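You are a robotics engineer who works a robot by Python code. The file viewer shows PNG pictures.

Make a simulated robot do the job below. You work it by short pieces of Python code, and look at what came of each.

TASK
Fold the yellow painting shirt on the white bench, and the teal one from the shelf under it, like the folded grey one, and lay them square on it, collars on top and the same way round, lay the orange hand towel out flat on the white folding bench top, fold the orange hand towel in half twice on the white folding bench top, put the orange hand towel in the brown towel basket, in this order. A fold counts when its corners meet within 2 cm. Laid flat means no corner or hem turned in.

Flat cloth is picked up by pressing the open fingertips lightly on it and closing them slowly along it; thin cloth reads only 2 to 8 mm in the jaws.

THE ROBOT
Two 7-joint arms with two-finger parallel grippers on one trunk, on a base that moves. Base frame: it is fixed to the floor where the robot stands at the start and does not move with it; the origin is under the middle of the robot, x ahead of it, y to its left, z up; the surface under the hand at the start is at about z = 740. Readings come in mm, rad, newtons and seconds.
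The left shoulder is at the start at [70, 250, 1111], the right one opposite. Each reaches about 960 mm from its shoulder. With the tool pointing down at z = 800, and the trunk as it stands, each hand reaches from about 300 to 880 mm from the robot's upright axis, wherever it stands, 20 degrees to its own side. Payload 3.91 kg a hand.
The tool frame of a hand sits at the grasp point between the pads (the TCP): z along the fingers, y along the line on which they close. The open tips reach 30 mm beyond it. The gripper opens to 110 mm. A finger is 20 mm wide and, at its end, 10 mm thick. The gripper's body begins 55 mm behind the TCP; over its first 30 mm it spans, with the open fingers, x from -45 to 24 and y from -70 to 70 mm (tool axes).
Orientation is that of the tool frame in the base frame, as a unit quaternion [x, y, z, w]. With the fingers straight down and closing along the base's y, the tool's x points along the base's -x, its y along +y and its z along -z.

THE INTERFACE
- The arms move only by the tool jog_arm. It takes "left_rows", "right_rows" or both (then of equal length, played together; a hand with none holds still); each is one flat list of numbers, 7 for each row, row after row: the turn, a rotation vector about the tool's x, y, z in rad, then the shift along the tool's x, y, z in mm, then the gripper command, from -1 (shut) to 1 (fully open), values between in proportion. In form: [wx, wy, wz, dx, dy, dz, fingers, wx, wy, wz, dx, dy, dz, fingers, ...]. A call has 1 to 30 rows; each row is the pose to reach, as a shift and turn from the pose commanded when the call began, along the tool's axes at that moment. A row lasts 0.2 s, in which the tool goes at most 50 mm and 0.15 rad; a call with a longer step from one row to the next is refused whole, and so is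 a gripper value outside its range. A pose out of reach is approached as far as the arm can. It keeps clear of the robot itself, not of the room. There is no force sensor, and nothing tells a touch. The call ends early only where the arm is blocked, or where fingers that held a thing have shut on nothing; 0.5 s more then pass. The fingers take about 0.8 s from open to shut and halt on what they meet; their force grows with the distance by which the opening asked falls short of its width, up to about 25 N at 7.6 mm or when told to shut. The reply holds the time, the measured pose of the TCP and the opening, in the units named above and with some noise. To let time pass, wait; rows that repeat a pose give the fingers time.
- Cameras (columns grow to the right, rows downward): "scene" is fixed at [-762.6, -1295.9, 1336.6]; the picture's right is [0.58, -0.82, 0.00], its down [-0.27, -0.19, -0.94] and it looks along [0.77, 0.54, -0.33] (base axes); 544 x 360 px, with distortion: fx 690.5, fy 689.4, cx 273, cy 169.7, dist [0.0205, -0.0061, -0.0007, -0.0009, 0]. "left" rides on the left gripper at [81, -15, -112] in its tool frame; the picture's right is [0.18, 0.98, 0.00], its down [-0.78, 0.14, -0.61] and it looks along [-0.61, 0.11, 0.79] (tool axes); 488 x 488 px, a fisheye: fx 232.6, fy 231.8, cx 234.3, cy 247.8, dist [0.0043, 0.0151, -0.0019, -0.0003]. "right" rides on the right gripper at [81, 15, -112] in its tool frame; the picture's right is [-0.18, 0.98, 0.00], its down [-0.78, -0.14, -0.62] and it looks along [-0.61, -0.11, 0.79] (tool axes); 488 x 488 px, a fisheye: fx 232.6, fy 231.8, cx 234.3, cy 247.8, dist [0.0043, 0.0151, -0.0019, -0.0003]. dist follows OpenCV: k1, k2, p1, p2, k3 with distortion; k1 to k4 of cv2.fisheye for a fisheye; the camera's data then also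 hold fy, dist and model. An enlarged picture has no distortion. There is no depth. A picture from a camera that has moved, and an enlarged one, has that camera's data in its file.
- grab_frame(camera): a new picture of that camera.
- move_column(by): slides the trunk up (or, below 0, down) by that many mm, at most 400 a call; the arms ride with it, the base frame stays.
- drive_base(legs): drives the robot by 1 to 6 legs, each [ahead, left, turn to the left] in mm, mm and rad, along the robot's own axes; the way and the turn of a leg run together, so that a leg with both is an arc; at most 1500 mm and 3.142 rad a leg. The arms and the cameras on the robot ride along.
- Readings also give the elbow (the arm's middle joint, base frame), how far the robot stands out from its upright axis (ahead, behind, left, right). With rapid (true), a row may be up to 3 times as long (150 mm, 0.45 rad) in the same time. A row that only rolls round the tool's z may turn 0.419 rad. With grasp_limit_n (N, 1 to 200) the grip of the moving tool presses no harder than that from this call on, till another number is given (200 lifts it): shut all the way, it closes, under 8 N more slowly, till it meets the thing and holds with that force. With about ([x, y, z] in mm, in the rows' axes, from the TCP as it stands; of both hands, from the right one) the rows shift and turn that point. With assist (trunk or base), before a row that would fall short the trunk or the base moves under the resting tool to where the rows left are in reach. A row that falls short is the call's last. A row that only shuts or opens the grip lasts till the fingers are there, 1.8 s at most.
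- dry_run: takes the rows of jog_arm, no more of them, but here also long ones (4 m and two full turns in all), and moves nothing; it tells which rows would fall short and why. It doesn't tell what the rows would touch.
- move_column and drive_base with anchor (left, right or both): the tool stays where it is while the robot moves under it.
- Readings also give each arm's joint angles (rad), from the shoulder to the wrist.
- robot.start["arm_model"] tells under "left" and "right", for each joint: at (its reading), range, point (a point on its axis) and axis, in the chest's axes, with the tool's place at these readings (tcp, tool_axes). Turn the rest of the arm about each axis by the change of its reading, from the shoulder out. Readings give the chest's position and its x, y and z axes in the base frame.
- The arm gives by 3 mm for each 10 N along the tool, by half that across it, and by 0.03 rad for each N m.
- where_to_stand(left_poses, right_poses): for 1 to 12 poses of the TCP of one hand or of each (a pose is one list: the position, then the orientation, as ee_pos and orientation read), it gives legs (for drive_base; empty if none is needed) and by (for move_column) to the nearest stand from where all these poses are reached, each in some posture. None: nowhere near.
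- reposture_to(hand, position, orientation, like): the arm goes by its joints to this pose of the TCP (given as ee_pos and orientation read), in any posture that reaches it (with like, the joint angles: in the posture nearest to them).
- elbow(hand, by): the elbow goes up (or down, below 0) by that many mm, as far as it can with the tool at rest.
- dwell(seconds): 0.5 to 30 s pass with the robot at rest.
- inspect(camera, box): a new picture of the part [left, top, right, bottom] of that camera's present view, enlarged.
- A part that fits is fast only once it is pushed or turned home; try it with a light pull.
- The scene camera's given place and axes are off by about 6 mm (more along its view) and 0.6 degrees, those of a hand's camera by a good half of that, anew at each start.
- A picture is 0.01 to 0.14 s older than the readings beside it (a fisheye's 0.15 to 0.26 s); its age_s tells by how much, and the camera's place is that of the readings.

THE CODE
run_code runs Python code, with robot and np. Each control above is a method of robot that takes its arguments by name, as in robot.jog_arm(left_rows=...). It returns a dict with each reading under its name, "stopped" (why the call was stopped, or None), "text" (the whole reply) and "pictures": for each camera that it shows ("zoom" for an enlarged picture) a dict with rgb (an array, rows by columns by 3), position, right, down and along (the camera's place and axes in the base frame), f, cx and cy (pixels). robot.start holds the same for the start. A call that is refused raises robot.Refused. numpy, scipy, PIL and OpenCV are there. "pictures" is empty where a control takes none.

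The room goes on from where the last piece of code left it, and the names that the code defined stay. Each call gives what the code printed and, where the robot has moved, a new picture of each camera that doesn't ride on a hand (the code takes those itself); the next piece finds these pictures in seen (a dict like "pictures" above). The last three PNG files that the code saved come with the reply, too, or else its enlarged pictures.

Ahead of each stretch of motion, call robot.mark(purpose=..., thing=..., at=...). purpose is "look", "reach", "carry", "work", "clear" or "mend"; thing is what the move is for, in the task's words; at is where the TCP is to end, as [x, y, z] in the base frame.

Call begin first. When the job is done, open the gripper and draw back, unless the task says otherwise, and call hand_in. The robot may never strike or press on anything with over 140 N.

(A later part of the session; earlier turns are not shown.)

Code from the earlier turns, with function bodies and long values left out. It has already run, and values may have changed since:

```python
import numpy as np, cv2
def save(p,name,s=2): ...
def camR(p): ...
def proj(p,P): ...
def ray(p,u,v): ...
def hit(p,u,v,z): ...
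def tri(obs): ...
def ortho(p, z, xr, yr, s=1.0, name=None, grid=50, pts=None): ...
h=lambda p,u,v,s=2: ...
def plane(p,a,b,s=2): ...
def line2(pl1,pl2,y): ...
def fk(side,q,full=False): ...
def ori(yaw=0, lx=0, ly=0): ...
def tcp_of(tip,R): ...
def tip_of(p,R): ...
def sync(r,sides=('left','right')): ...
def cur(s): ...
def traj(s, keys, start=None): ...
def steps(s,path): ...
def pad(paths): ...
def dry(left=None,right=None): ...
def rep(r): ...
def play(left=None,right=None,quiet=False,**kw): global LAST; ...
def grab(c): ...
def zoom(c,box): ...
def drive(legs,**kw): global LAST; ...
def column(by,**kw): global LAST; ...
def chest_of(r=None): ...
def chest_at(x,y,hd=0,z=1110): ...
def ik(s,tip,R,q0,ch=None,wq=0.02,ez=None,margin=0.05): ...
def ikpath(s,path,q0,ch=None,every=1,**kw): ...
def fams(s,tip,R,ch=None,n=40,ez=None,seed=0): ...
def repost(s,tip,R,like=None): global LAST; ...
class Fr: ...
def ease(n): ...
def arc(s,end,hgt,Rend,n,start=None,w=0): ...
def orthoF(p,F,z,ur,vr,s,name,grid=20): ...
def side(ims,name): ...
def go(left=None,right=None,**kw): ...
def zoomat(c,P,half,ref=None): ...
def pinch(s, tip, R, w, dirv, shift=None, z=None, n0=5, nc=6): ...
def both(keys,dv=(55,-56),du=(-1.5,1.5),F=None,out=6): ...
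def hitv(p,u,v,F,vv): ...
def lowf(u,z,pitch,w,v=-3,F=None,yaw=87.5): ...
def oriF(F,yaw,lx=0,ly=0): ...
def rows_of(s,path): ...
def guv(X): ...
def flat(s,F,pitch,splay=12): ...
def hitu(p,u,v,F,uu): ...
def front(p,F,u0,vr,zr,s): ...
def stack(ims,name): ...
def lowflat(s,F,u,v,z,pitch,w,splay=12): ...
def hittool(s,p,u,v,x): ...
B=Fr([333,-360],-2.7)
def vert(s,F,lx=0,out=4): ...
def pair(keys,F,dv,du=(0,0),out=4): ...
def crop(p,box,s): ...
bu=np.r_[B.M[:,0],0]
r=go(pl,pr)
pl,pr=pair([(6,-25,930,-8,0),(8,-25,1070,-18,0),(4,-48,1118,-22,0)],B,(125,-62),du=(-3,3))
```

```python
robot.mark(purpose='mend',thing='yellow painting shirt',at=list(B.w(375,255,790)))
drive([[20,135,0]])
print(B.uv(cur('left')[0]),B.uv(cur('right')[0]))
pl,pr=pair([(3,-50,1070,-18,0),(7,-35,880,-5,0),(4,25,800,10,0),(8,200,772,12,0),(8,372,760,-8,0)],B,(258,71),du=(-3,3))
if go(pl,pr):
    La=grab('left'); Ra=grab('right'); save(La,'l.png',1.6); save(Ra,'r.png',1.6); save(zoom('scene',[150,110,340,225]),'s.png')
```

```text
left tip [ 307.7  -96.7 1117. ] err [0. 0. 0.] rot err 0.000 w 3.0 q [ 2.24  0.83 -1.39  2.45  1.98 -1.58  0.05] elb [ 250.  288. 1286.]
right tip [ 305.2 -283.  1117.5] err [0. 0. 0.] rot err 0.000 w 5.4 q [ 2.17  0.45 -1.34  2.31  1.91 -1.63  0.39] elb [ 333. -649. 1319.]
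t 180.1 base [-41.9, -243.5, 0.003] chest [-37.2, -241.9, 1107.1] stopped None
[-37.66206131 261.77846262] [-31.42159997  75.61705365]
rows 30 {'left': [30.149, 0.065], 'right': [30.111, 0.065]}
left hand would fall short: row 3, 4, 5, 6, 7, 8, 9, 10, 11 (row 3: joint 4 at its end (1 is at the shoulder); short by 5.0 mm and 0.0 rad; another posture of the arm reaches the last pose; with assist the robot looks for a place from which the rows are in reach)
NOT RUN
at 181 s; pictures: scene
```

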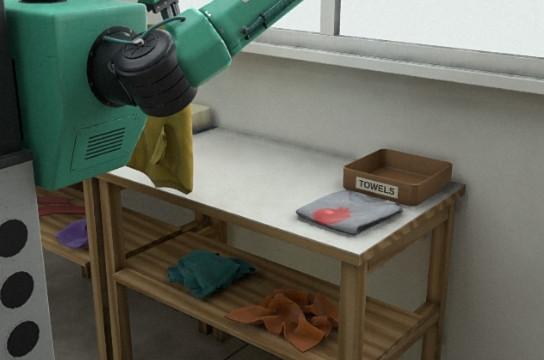

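```python
pl,pr=pair([(3,-34,1070,-10,0),(7,-25,880,4,0),(4,30,800,12,0),(8,200,772,12,0),(8,372,760,-8,0)],B,(258,71),du=(-3,3))
if go(pl,pr):
    La=grab('left'); Ra=grab('right'); save(La,'l.png',1.6); save(Ra,'r.png',1.6); save(zoom('scene',[150,110,340,225]),'s.png')
```

```text
rows 30 {'left': [30.207, 0.071], 'right': [30.173, 0.069]}
every row is in reach
left tip [ 714.1 -122.2  760.6] err [ 0.4 -2.5  0.6] rot err 0.003 w 3.0 q [ 1.49  0.36 -1.8   1.13  1.57 -1.16 -0.83] elb [ 409.  130. 1075.]
right tip [ 711.8 -306.9  760.5] err [ 0.8 -0.2  0.5] rot err 0.005 w 5.1 q [ 1.47  0.26 -1.75  1.08  1.51 -1.2  -0.67] elb [ 420. -575. 1065.]
t 190.2 base [-42.0, -243.7, 0.003] chest [-34.9, -243.6, 1108.6] stopped None
at 190 s; pictures: scene, l.png, r.png, s.png
```

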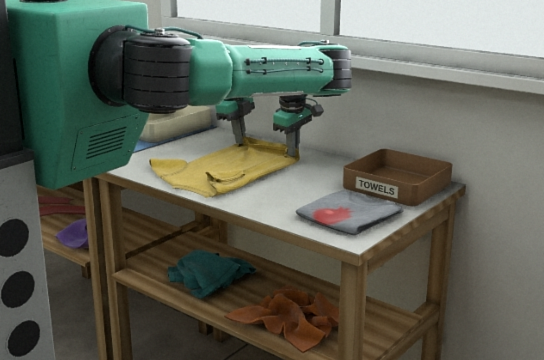

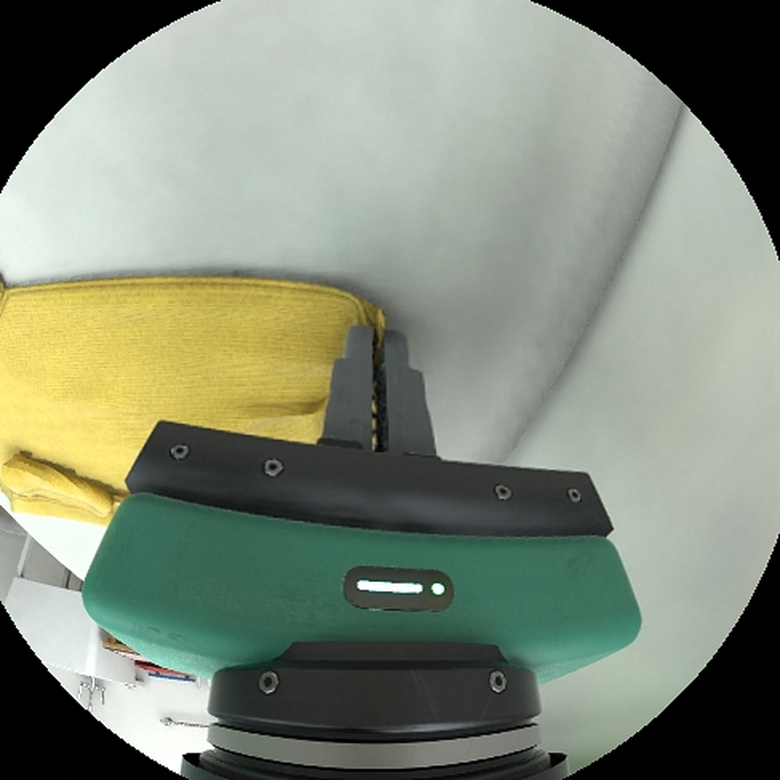

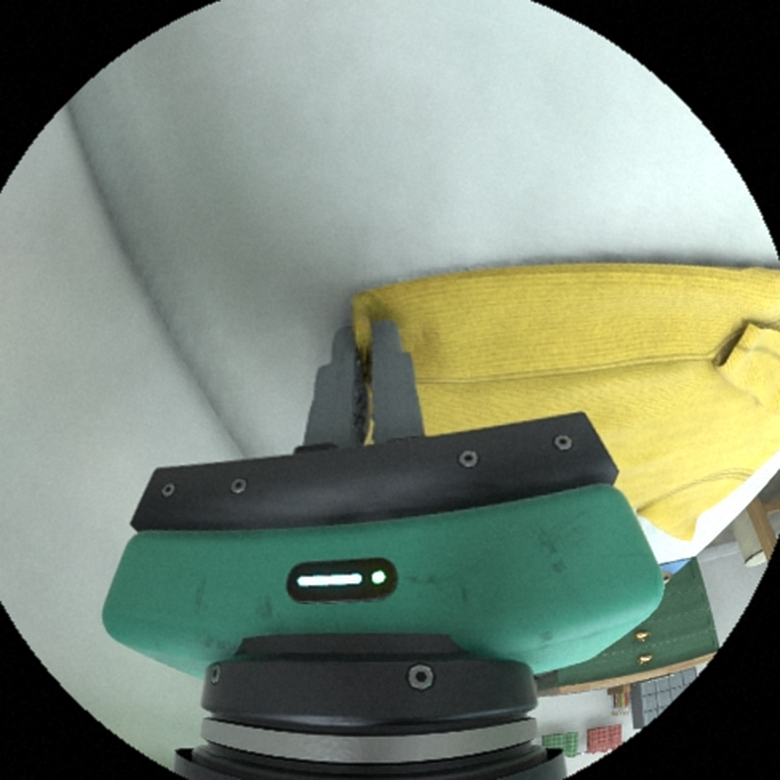

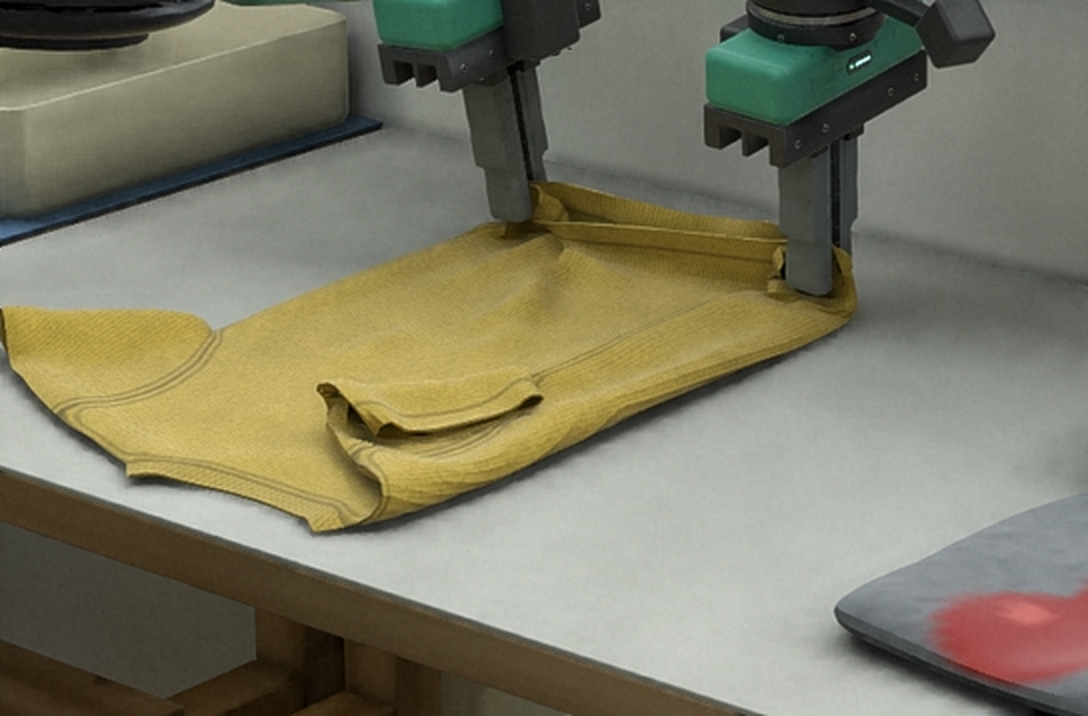

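```python
robot.mark(purpose='clear',thing='yellow painting shirt',at=list(B.w(150,300,900)))
pl=traj('left',[(2,B.w(372,259,751),vert('left',B,-5),0),(2,B.w(372,259,750),None,20),(3,B.w(398,259,748),None,20),(3,B.w(370,265,790),vert('left',B,-12),26),(11,B.w(190,290,880),oriF(B,-10,-5),40)])
pr=traj('right',[(2,B.w(376,71,755),vert('right',B,-5),0),(2,B.w(376,71,755),None,22),(3,B.w(404,71,753),None,22),(3,B.w(375,68,790),vert('right',B,-12),26),(11,B.w(190,50,880),oriF(B,10,-5),40)])
if go(pl,pr):
    La=grab('left'); Ra=grab('right'); Sz=zoom('scene',[140,110,330,225]); save(Sz,'s.png')
    side([orthoF(p,B,743,(-20,450),(20,420),1.6,None) for p in (La,Ra)],'o.png')
```

```text
rows 21 {'left': [24.376, 0.127], 'right': [24.881, 0.127]}
every row is in reach
left tip [536.1 -80.8 880.2] err [-0.4 -1.5  0.2] rot err 0.005 w 38.7 q [ 1.74  0.69 -1.8   1.87  1.58 -1.38  0.95] elb [ 346.  246. 1157.]
right tip [ 525.4 -320.1  880.3] err [ 0.3 -1.1  0.3] rot err 0.009 w 38.4 q [ 1.68  0.51 -1.72  1.83  1.54 -1.43  1.2 ] elb [ 388. -670. 1143.]
t 204.4 base [-42.0, -243.7, 0.003] chest [-35.5, -243.6, 1107.1] stopped None
at 204 s; pictures: scene, s.png, o.png
```

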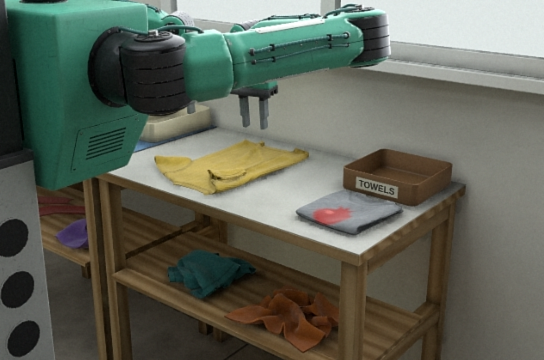

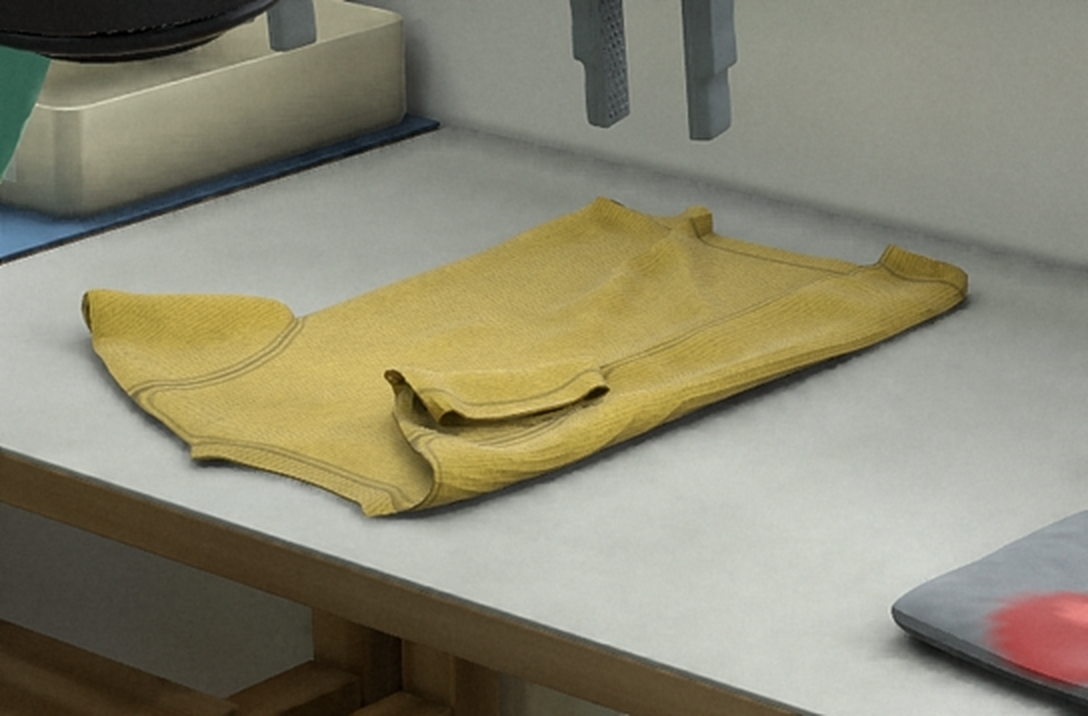

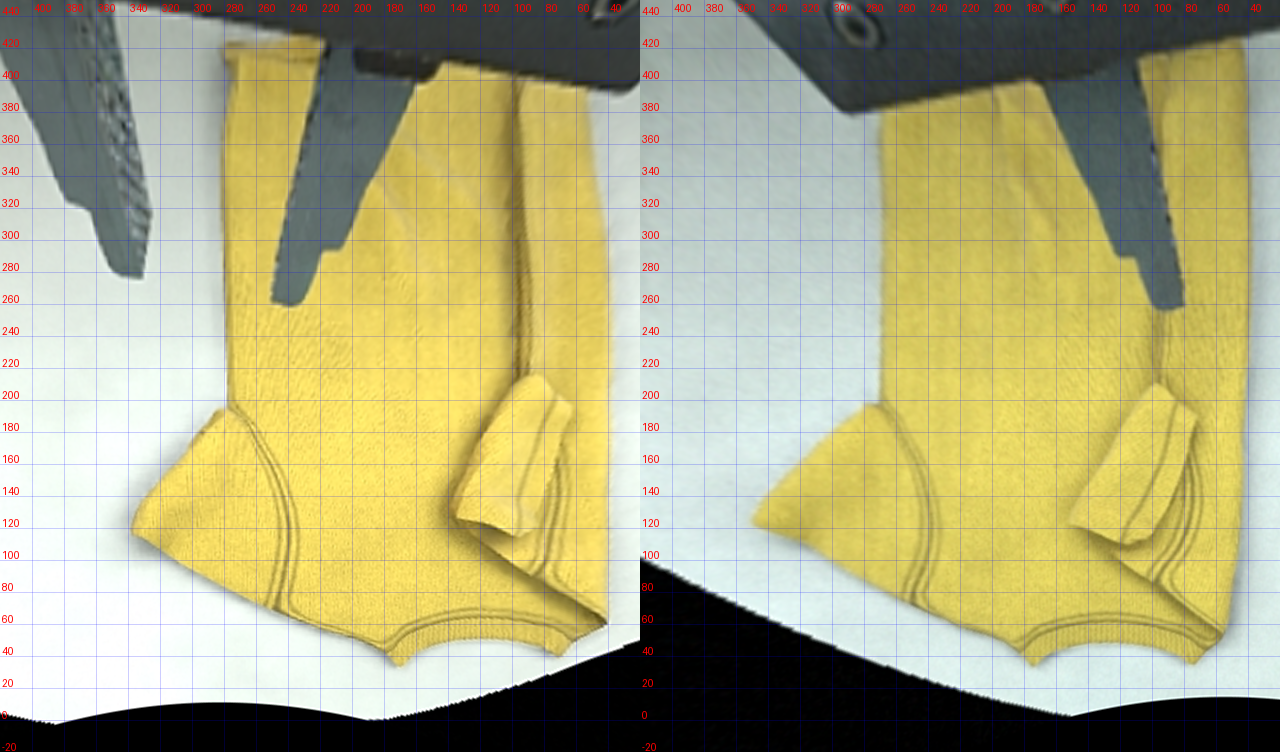

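```python
robot.mark(purpose='mend',thing='yellow painting shirt',at=list(B.w(122,320,815)))
RB=oriF(B,0)
pr=traj('right',[(5,B.w(150,58,800),RB,12),(2,B.w(148,60,765),None,12),(3,B.w(146,125,764),None,12),(4,B.w(140,205,757),None,12),(3,B.w(130,260,795),None,30),(3,B.w(122,320,790),None,44)])
pl=traj('left',[(10,B.w(330,280,830),oriF(B,0,-12),40),(5,B.w(398,266,782),oriF(B,0,-12),38)])
if go(pl,pr):
    La=grab('left'); Ra=grab('right'); Sz=zoom('scene',[140,110,330,225]); save(Sz,'s.png')
    side([orthoF(La,B,742,(250,470),(100,380),2,None),orthoF(Ra,B,745,(0,250),(60,380),2,None)],'o.png')
```

```text
rows 20 {'left': [22.152, 0.021], 'right': [26.257, 0.039]}
every row is in reach
left tip [ 742.9 -114.   782.2] err [-0.2 -0.9  0.2] rot err 0.002 w 38.7 q [ 1.53  0.32 -1.81  1.08  1.51 -1.17  0.74] elb [ 414.  116. 1088.]
right tip [470.2 -46.5 790.8] err [ 0.2 -0.4  0.8] rot err 0.002 w 44.4 q [ 1.49 -0.16 -1.73  1.33  1.52 -1.41  1.55] elb [ 420. -410. 1074.]
t 208.9 base [-42.0, -243.7, 0.003] chest [-35.1, -242.7, 1107.4] stopped None
at 209 s; pictures: scene, s.png, o.png
```

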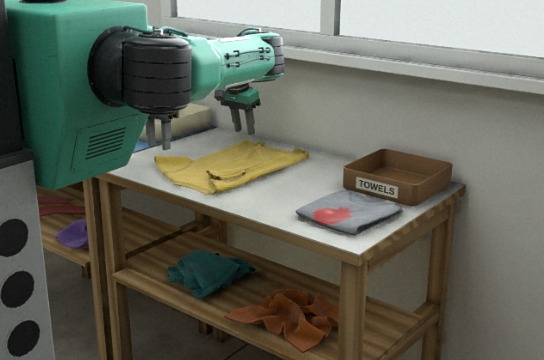

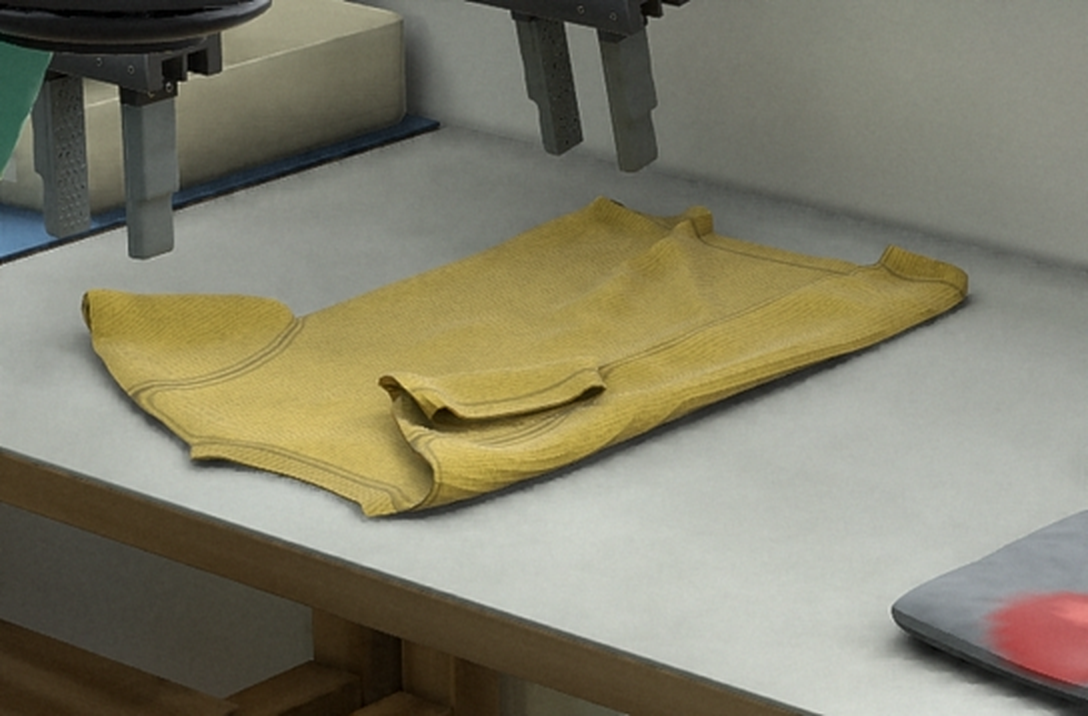

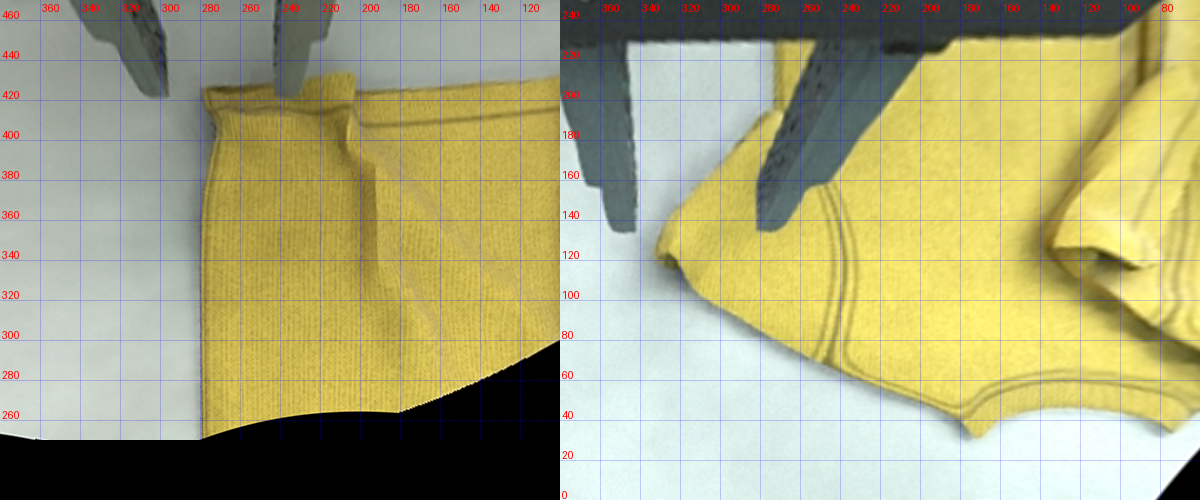

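```python
Rz=zoomat('right',B.w(150,105,760),50); Sz=zoomat('scene',B.w(150,100,760),32); save(Rz,'r.png'); save(Sz,'s.png')
```

```text
at 209 s; pictures: r.png, s.png
```

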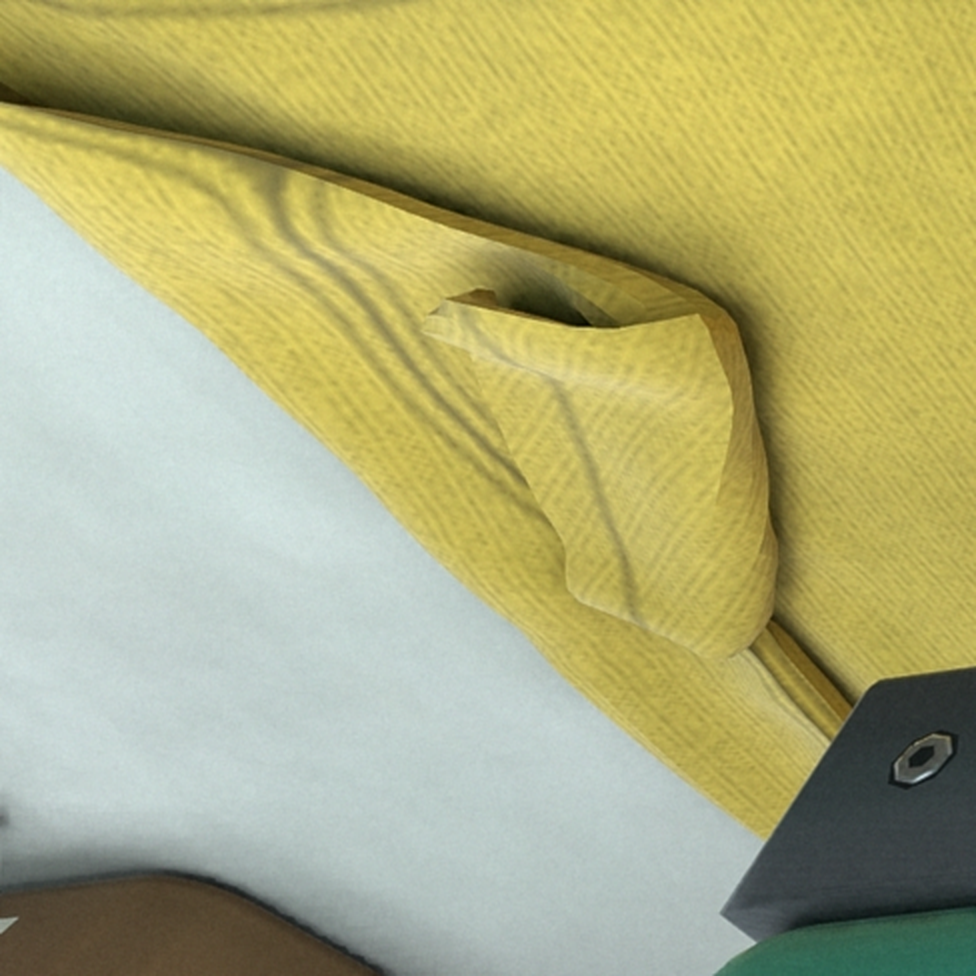

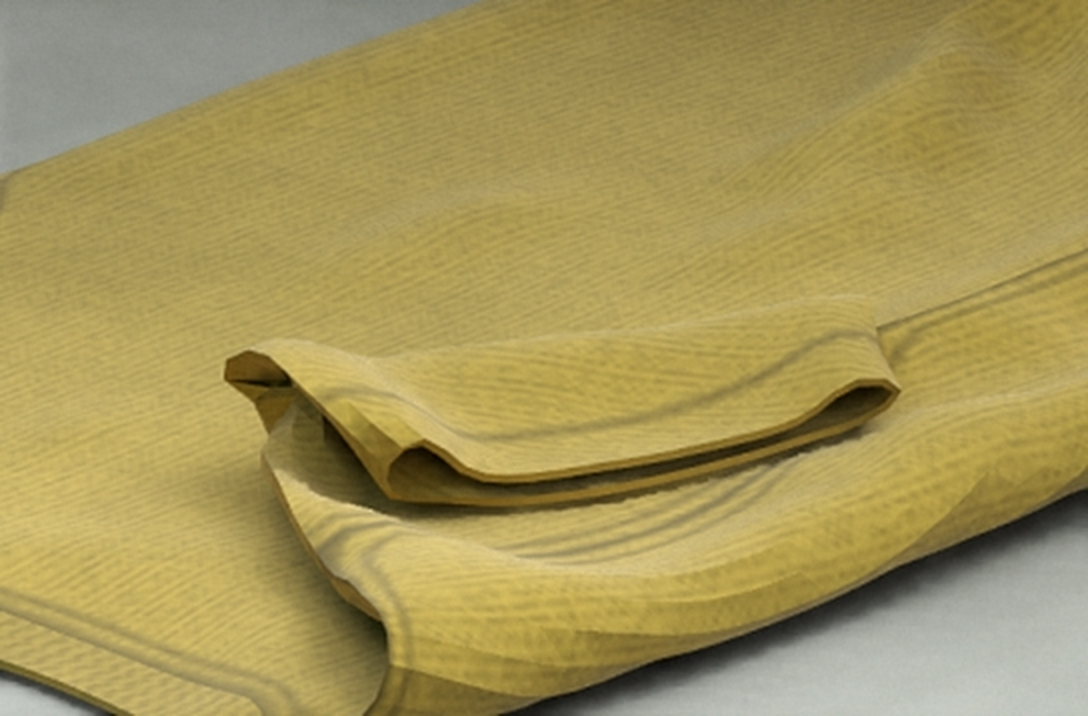

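```python
def buv(X): return np.r_[B.uv(X),X[2]].round()
for nm,(a,b) in dict(top=((425,330),(425,440)),topb=((490,292),(390,497)),bot=((570,590),(885,378)),foldtop=((700,316),(240,352))).items():
    X,e=tri([h(Rz,*a),h(Sz,*b)]); print(nm,buv(X),e)
```

```text
top [117.  94. 757.] [1.1, 1.1]
topb [116. 100. 747.] [1.0, 1.0]
bot [184.  64. 754.] [1.1, 1.1]
foldtop [126. 141. 756.] [3.5, 3.5]
at 209 s; pictures: none, as the robot has not moved
```

```python
Rc=oriF(B,-18); nrm=B.M@[0.31,0.95]
pr=traj('right',[(8,B.w(135,96,790),Rc,34)]); pr+=traj('right',[(2,B.w(135,95,760),None,34),(1,B.w(135,95,750),None,34),(5,B.w(138,105,750),None,9),(1,None,None,0),(1,None,None,0),(3,B.w(140,125,780),None,0)],start=pr[-1])
r=go(None,pr)
save(zoom('right',[140,130,340,300]),'r.png',1.4); save(zoomat('scene',B.w(150,110,760),45),'s.png')
```

```text
rows 21 {'right': [41.194, 0.039]}
every row is in reach
left tip [ 743.6 -114.9  781.9] err [ 0.5 -1.8 -0.1] rot err 0.002 w 38.7 q [ 1.53  0.32 -1.81  1.08  1.51 -1.17  0.74] elb [ 414.  115. 1088.]
right tip [ 479.1 -242.5  780.1] err [ 0.3 -0.7  0.1] rot err 0.005 w 3.0 q [ 1.51  0.32 -1.77  1.76  1.46 -1.36  1.82] elb [ 415. -601. 1080.]
t 218.5 base [-42.0, -243.7, 0.003] chest [-35.1, -243.3, 1107.4] stopped None
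at 218 s; pictures: scene, r.png, s.png
```

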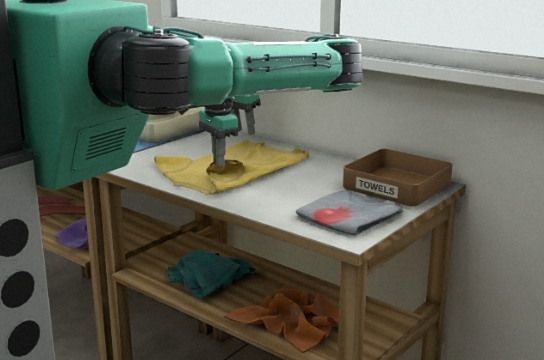

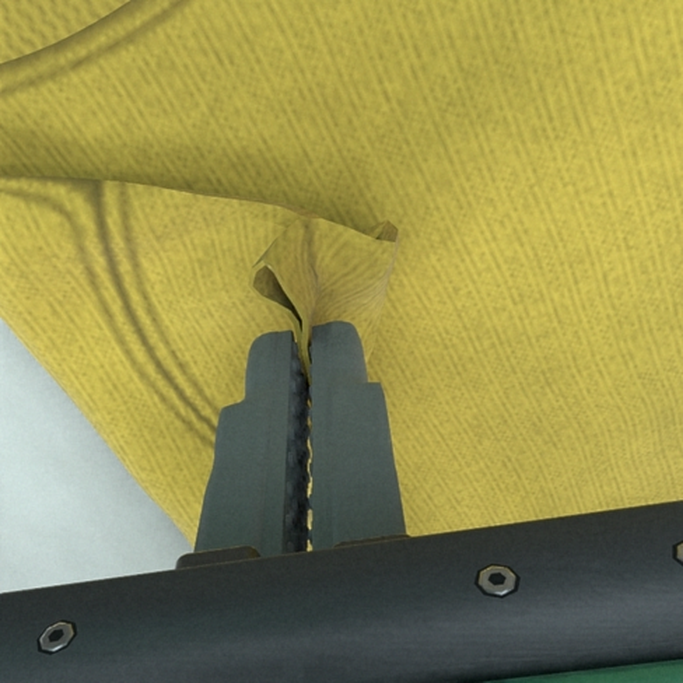

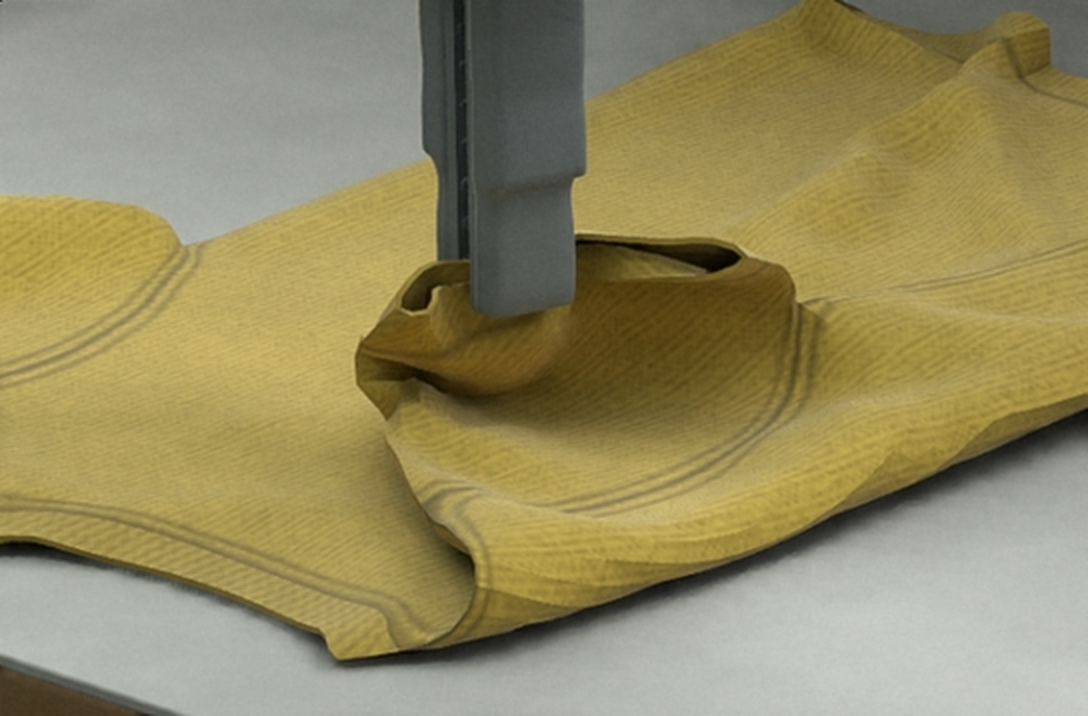

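```python
robot.mark(purpose='work',thing='yellow painting shirt',at=list(B.w(125,305,772)))
pr=traj('right',[(4,B.w(144,158,757),oriF(B,5,0,10),0),(2,B.w(144,158,755),oriF(B,5,0,3),20),(3,B.w(140,195,752),RB,20),(3,B.w(130,255,790),None,34),(3,B.w(126,319,785),None,44)])
pr+=traj('right',[(2,B.w(126,319,752),None,44),(2,B.w(126,319,742.5),None,44),(6,B.w(126,302,742.5),None,9),(1,None,None,0),(1,None,None,0)],start=pr[-1])
Rf=oriF(B,0,-12)
pl=traj('left',[(15,None,None,38),(2,B.w(398,266,752),Rf,38),(2,B.w(398,266,743),None,38),(6,B.w(398,252,743),None,9),(1,None,None,0),(1,None,None,0)])
if go(pl,pr):
    save(zoom('left',[140,130,340,300]),'l.png',1.2); save(zoom('right',[140,130,340,300]),'r.png',1.2); save(zoom('scene',[140,110,330,225]),'s.png')
```

```text
rows 27 {'left': [16.731, 0.0], 'right': [28.072, 0.109]}
every row is in reach
left tip [ 742.9 -128.6  747. ] err [ 0.5 -1.6  4. ] rot err 0.002 w 3.3 q [ 1.47  0.28 -1.8   1.01  1.48 -1.14  0.74] elb [ 417.   98. 1064.]
right tip [473.2 -64.1 746. ] err [0.1 0.1 3.5] rot err 0.006 w 4.8 q [ 1.42 -0.12 -1.77  1.34  1.46 -1.36  1.53] elb [ 419. -424. 1046.]
t 224.4 base [-42.0, -243.7, 0.003] chest [-36.9, -242.9, 1107.7] stopped None
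at 224 s; pictures: scene, l.png, r.png, s.png
```

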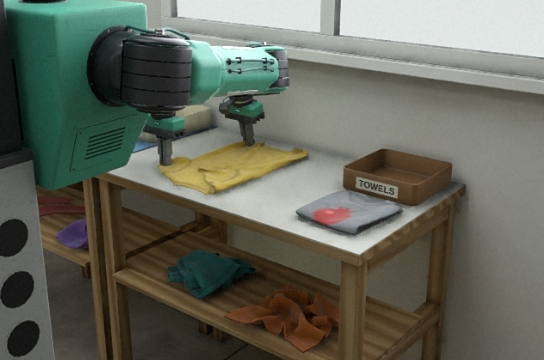

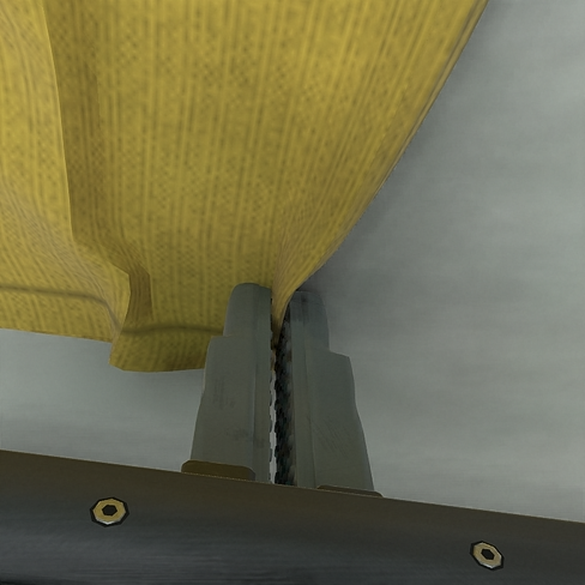

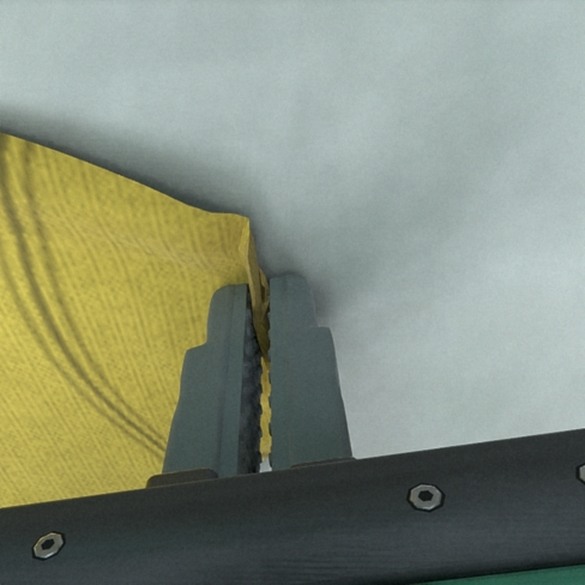

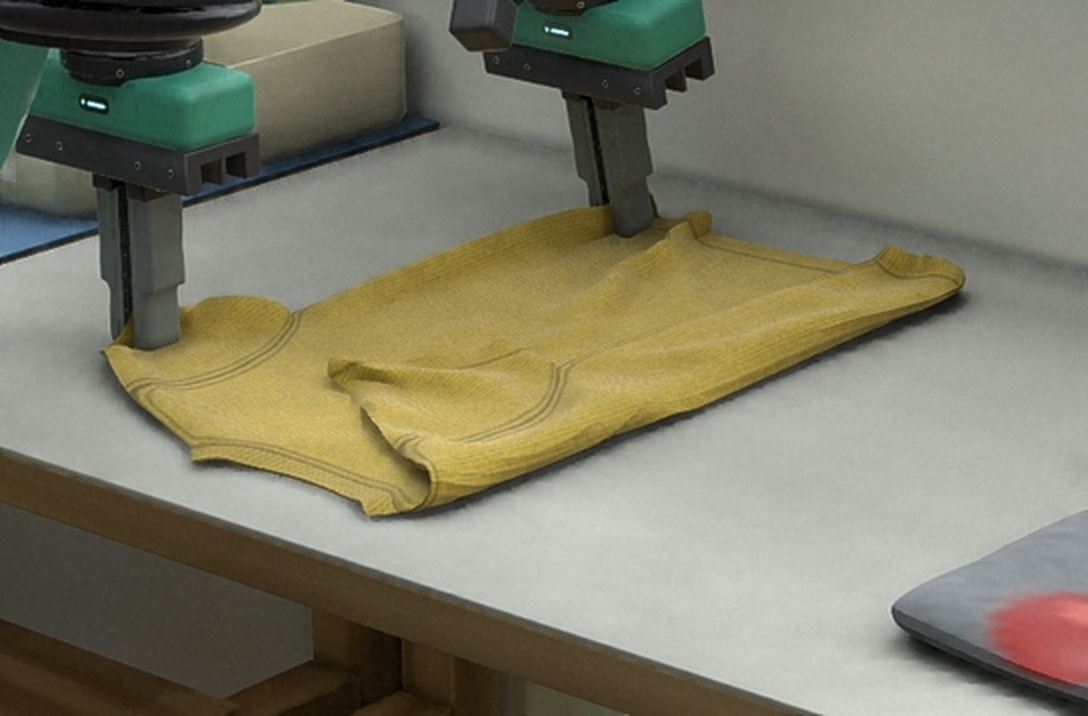

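```python
pl=arc('left',B.w(398,170,756),30,oriF(B,0,-12,-10),14); pr=arc('right',B.w(126,124,765),68,oriF(B,0,0,-22),14)
pl+=traj('left',[(2,B.w(398,171,755),oriF(B,0,-12,-3),20),(4,B.w(398,130,752),oriF(B,0,-12,0),20),(3,B.w(385,135,795),None,30),(7,B.w(290,240,870),oriF(B,-5,-8),40)],start=pl[-1])
pr+=traj('right',[(2,B.w(126,125,763),oriF(B,0,0,-10),26),(4,B.w(128,72,759),RB,26),(3,B.w(128,60,800),None,30),(7,B.w(130,30,880),None,40)],start=pr[-1])
if go(pl,pr):
    La=grab('left'); Ra=grab('right'); Sz=zoom('scene',[150,120,320,215]); save(Sz,'s.png')
    side([orthoF(p,B,748,(-20,450),(0,260),1.9,None) for p in (La,Ra)],'o.png')
```

```text
rows 30 {'left': [31.259, 0.061], 'right': [26.857, 0.105]}
every row is in reach
left tip [ 633.8 -134.5  870. ] err [-0.2 -0.5  0. ] rot err 0.005 w 40.2 q [ 1.69  0.47 -1.78  1.52  1.56 -1.34  0.92] elb [ 392.  171. 1145.]
right tip [ 464.6 -335.8  880.5] err [0.3 0.3 0.5] rot err 0.006 w 40.5 q [ 1.66  0.58 -1.69  1.98  1.61 -1.47  1.44] elb [ 374. -696. 1135.]
t 231.7 base [-42.0, -243.7, 0.003] chest [-35.7, -244.0, 1106.0] stopped None
at 232 s; pictures: scene, s.png, o.png
```

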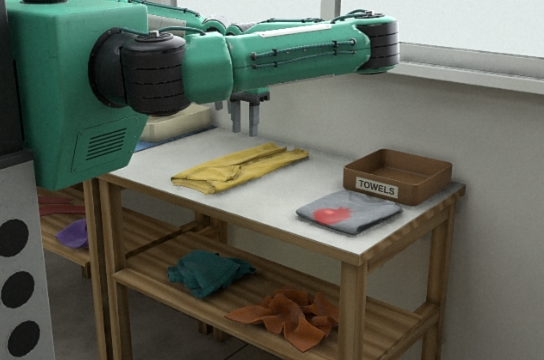

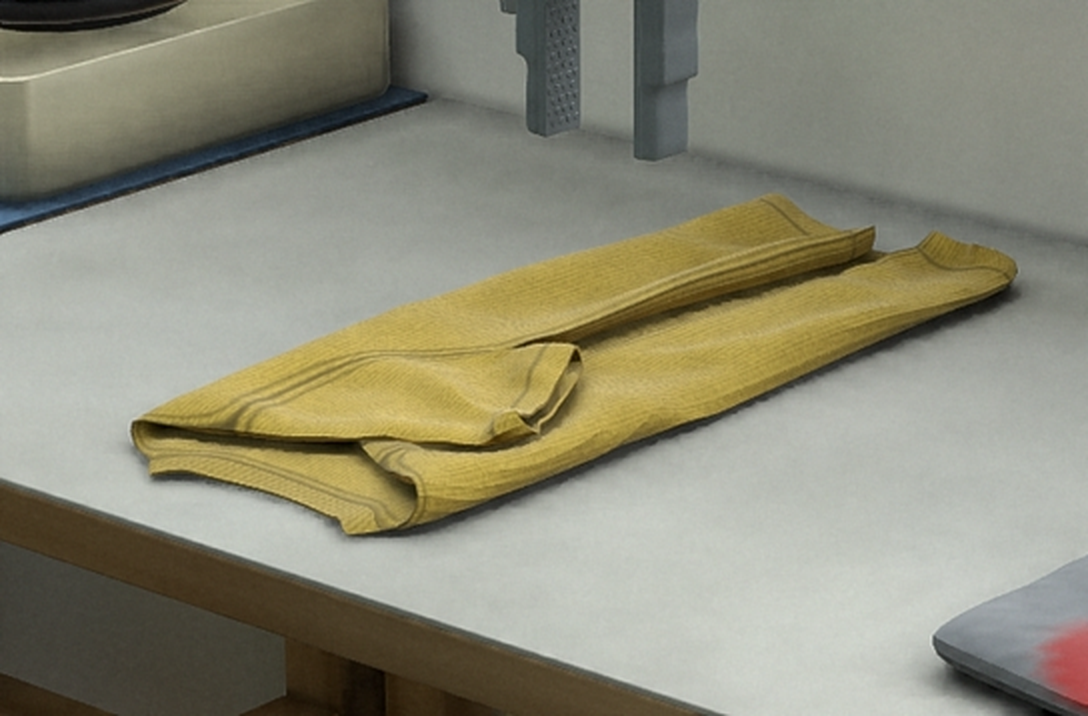

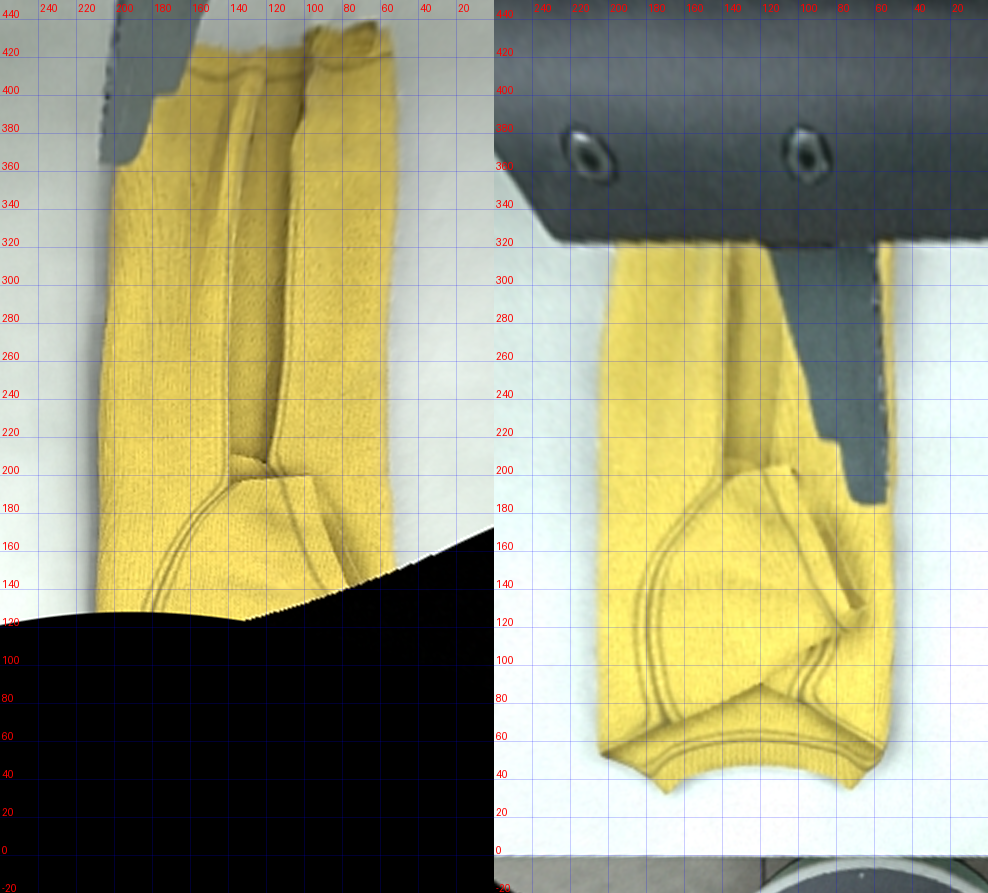

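```python
robot.mark(purpose='work',thing='yellow painting shirt',at=list(B.w(24,130,780)))
pr=traj('right',[(5,B.w(112,128,790),RB,92),(2,B.w(112,129,756),None,92),(1,B.w(111,129,750),None,92),(7,B.w(23,129,750),None,92),(2,B.w(26,125,790),None,85),(13,B.w(325,72,790),vert('right',B,2),42)])
pl=traj('left',[(14,B.w(320,270,860),oriF(B,-60,-8,3),40),(8,B.w(325,250,830),vert('left',B,0),40),(8,B.w(322,184,790),vert('left',B,2),42)])
if go(pl,pr):
    La=grab('left'); Ra=grab('right'); Sz=zoom('scene',[150,120,320,215]); save(Sz,'s.png')
    side([orthoF(p,B,745,(150,400),(0,260),2,None) for p in (La,Ra)],'o.png')
```

```text
rows 30 {'left': [13.231, 0.068], 'right': [36.91, 0.121]}
every row is in reach
left tip [ 663.4 -192.5  789.9] err [ 0.1 -1.1 -0.1] rot err 0.005 w 40.2 q [ 1.52  0.26 -1.75  1.15  1.68 -1.34 -0.74] elb [ 420.   91. 1085.]
right tip [ 661.  -303.3  789.9] err [-0.   0.1 -0.1] rot err 0.004 w 41.7 q [ 1.5   0.3  -1.7   1.18  1.63 -1.36 -0.65] elb [ 417. -590. 1076.]
t 238.0 base [-42.0, -243.7, 0.003] chest [-34.6, -244.3, 1106.1] stopped None
at 238 s; pictures: scene, s.png, o.png
```

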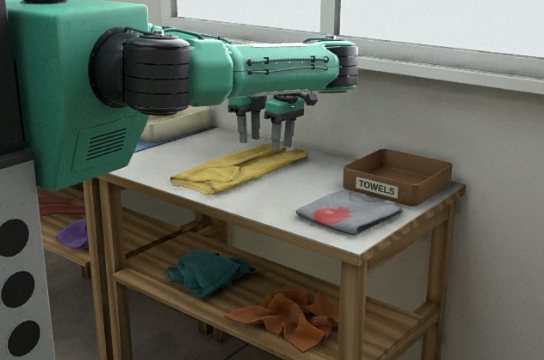

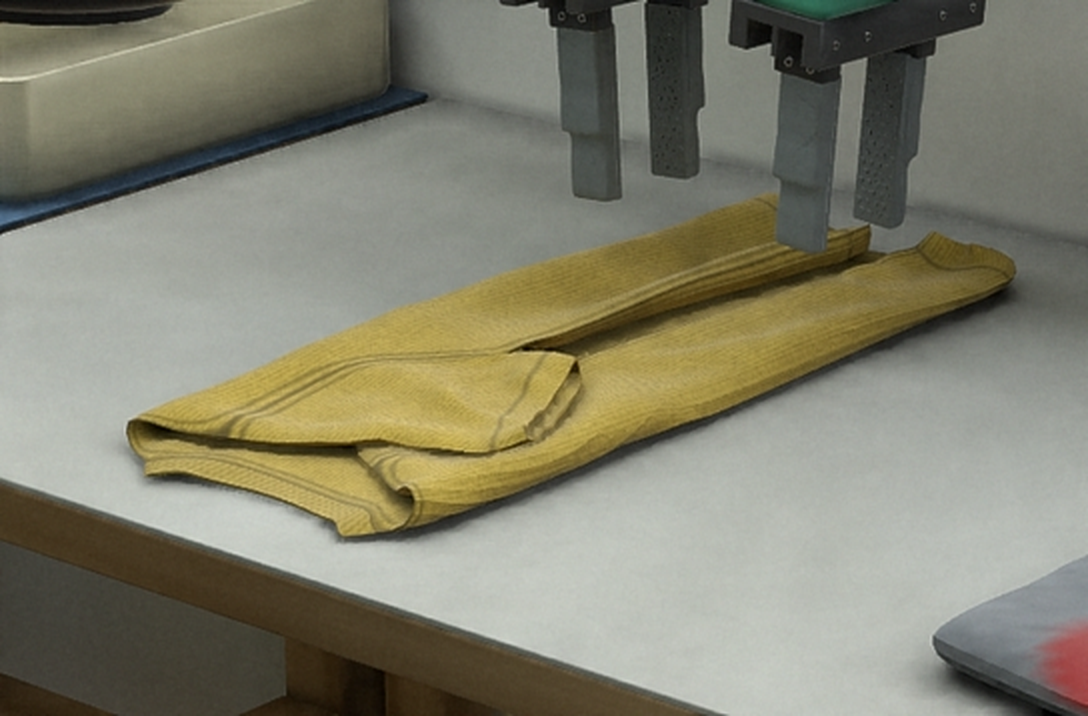

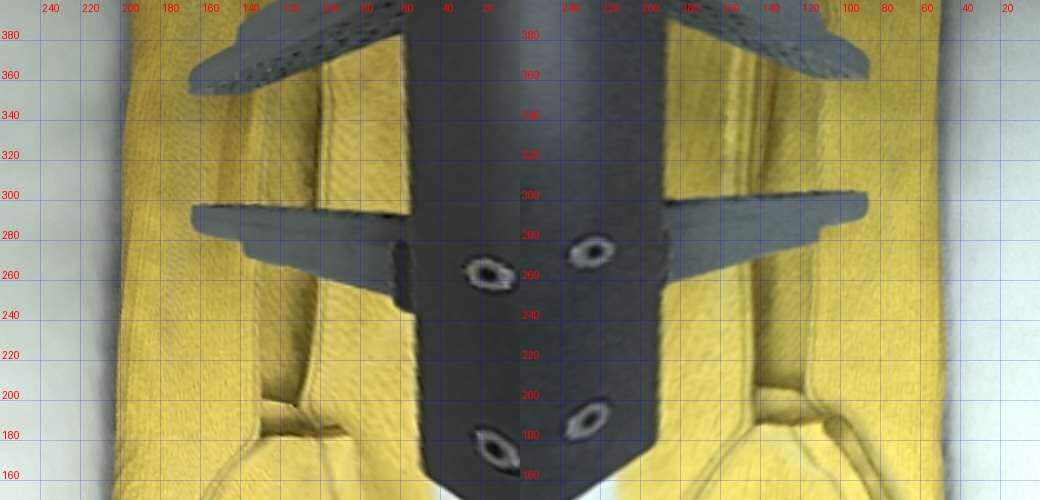

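```python
robot.mark(purpose='mend',thing='yellow painting shirt',at=list(B.w(16,130,775)))
pr=traj('right',[(12,B.w(102,128,785),RB,102),(2,B.w(101,129,753),None,102),(1,B.w(100,129,744),None,102),(8,B.w(15,129,744),None,102),(2,B.w(20,125,790),None,95)])
pl=traj('left',[(6,B.w(325,250,820),None,40)])
if go(pl,pr):
    La=grab('left'); Ra=grab('right'); Sz=zoom('scene',[140,125,310,220]); save(Sz,'s.png')
    side([orthoF(p,B,745,(-80,400),(0,260),1.8,None) for p in (La,Ra)],'o.png')
```

```text
rows 25 {'left': [17.468, 0.0], 'right': [28.415, 0.131]}
every row is in reach
left tip [ 669.6 -126.5  819.8] err [ 0.2 -0.9 -0.2] rot err 0.005 w 40.2 q [ 1.57  0.39 -1.76  1.21  1.71 -1.37 -0.82] elb [ 407.  139. 1106.]
right tip [ 358.8 -235.8  790.3] err [-0.   0.3  0.3] rot err 0.004 w 93.9 q [ 1.53  0.3  -1.8   2.08  1.4  -1.38  1.85] elb [ 417. -594. 1087.]
t 243.6 base [-42.0, -243.7, 0.003] chest [-35.3, -243.7, 1107.9] stopped None
at 244 s; pictures: scene, s.png, o.png
```

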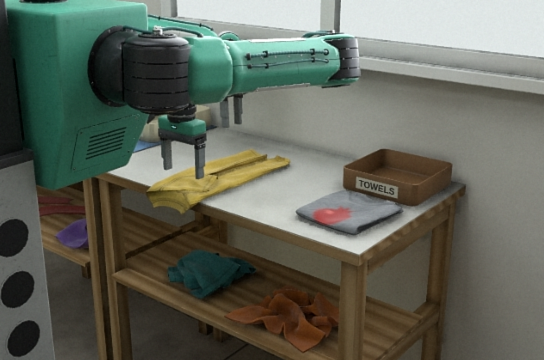

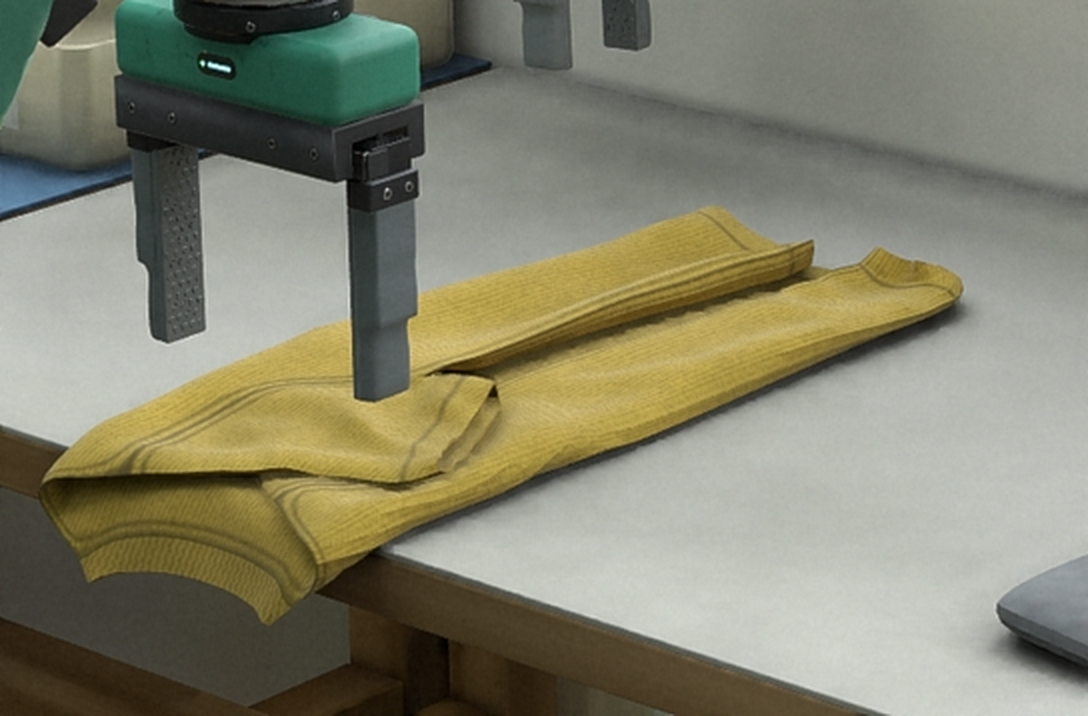

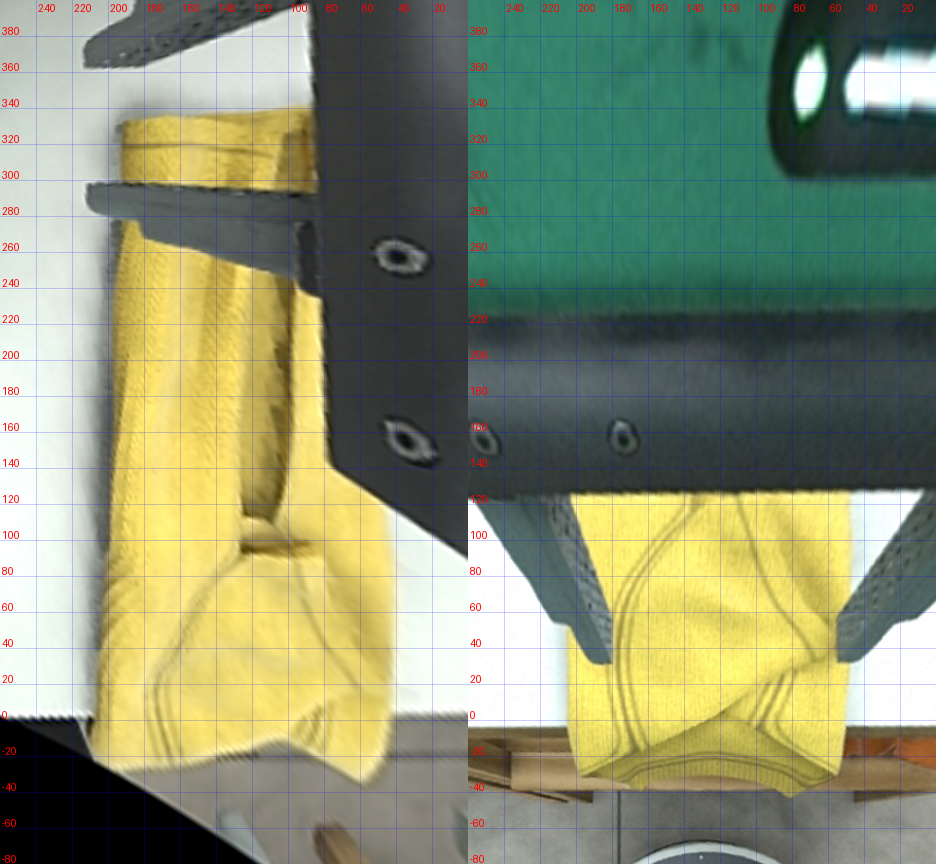

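```python
robot.mark(purpose='work',thing='yellow painting shirt',at=list(B.w(322,172,815)))
pr=traj('right',[(6,B.w(170,95,810),oriF(B,45,0,-2),60),(7,B.w(333,70,787),vert('right',B,4,6),42)])
pl=traj('left',[(6,B.w(325,230,810),None,42),(7,B.w(322,173,787),vert('left',B,4,6),42)])
if go(pl,pr):
    La=grab('left'); Ra=grab('right')
    side([orthoF(p,B,744,(250,400),(20,230),2.6,None) for p in (La,Ra)],'o.png'); save(zoomat('scene',B.w(335,120,755),45),'s.png')
```

```text
rows 13 {'left': [11.698, 0.007], 'right': [33.817, 0.131]}
every row is in reach
left tip [ 662.7 -203.7  787. ] err [-0.1 -1.3  0. ] rot err 0.006 w 40.2 q [ 1.5   0.23 -1.73  1.09  1.71 -1.35 -0.78] elb [ 422.   80. 1079.]
right tip [ 669.4 -305.6  787.5] err [0.5 0.2 0.5] rot err 0.006 w 42.0 q [ 1.48  0.28 -1.69  1.11  1.68 -1.36 -0.72] elb [ 418. -587. 1071.]
t 246.9 base [-42.0, -243.7, 0.003] chest [-34.7, -243.9, 1108.7] stopped None
at 247 s; pictures: scene, o.png, s.png
```

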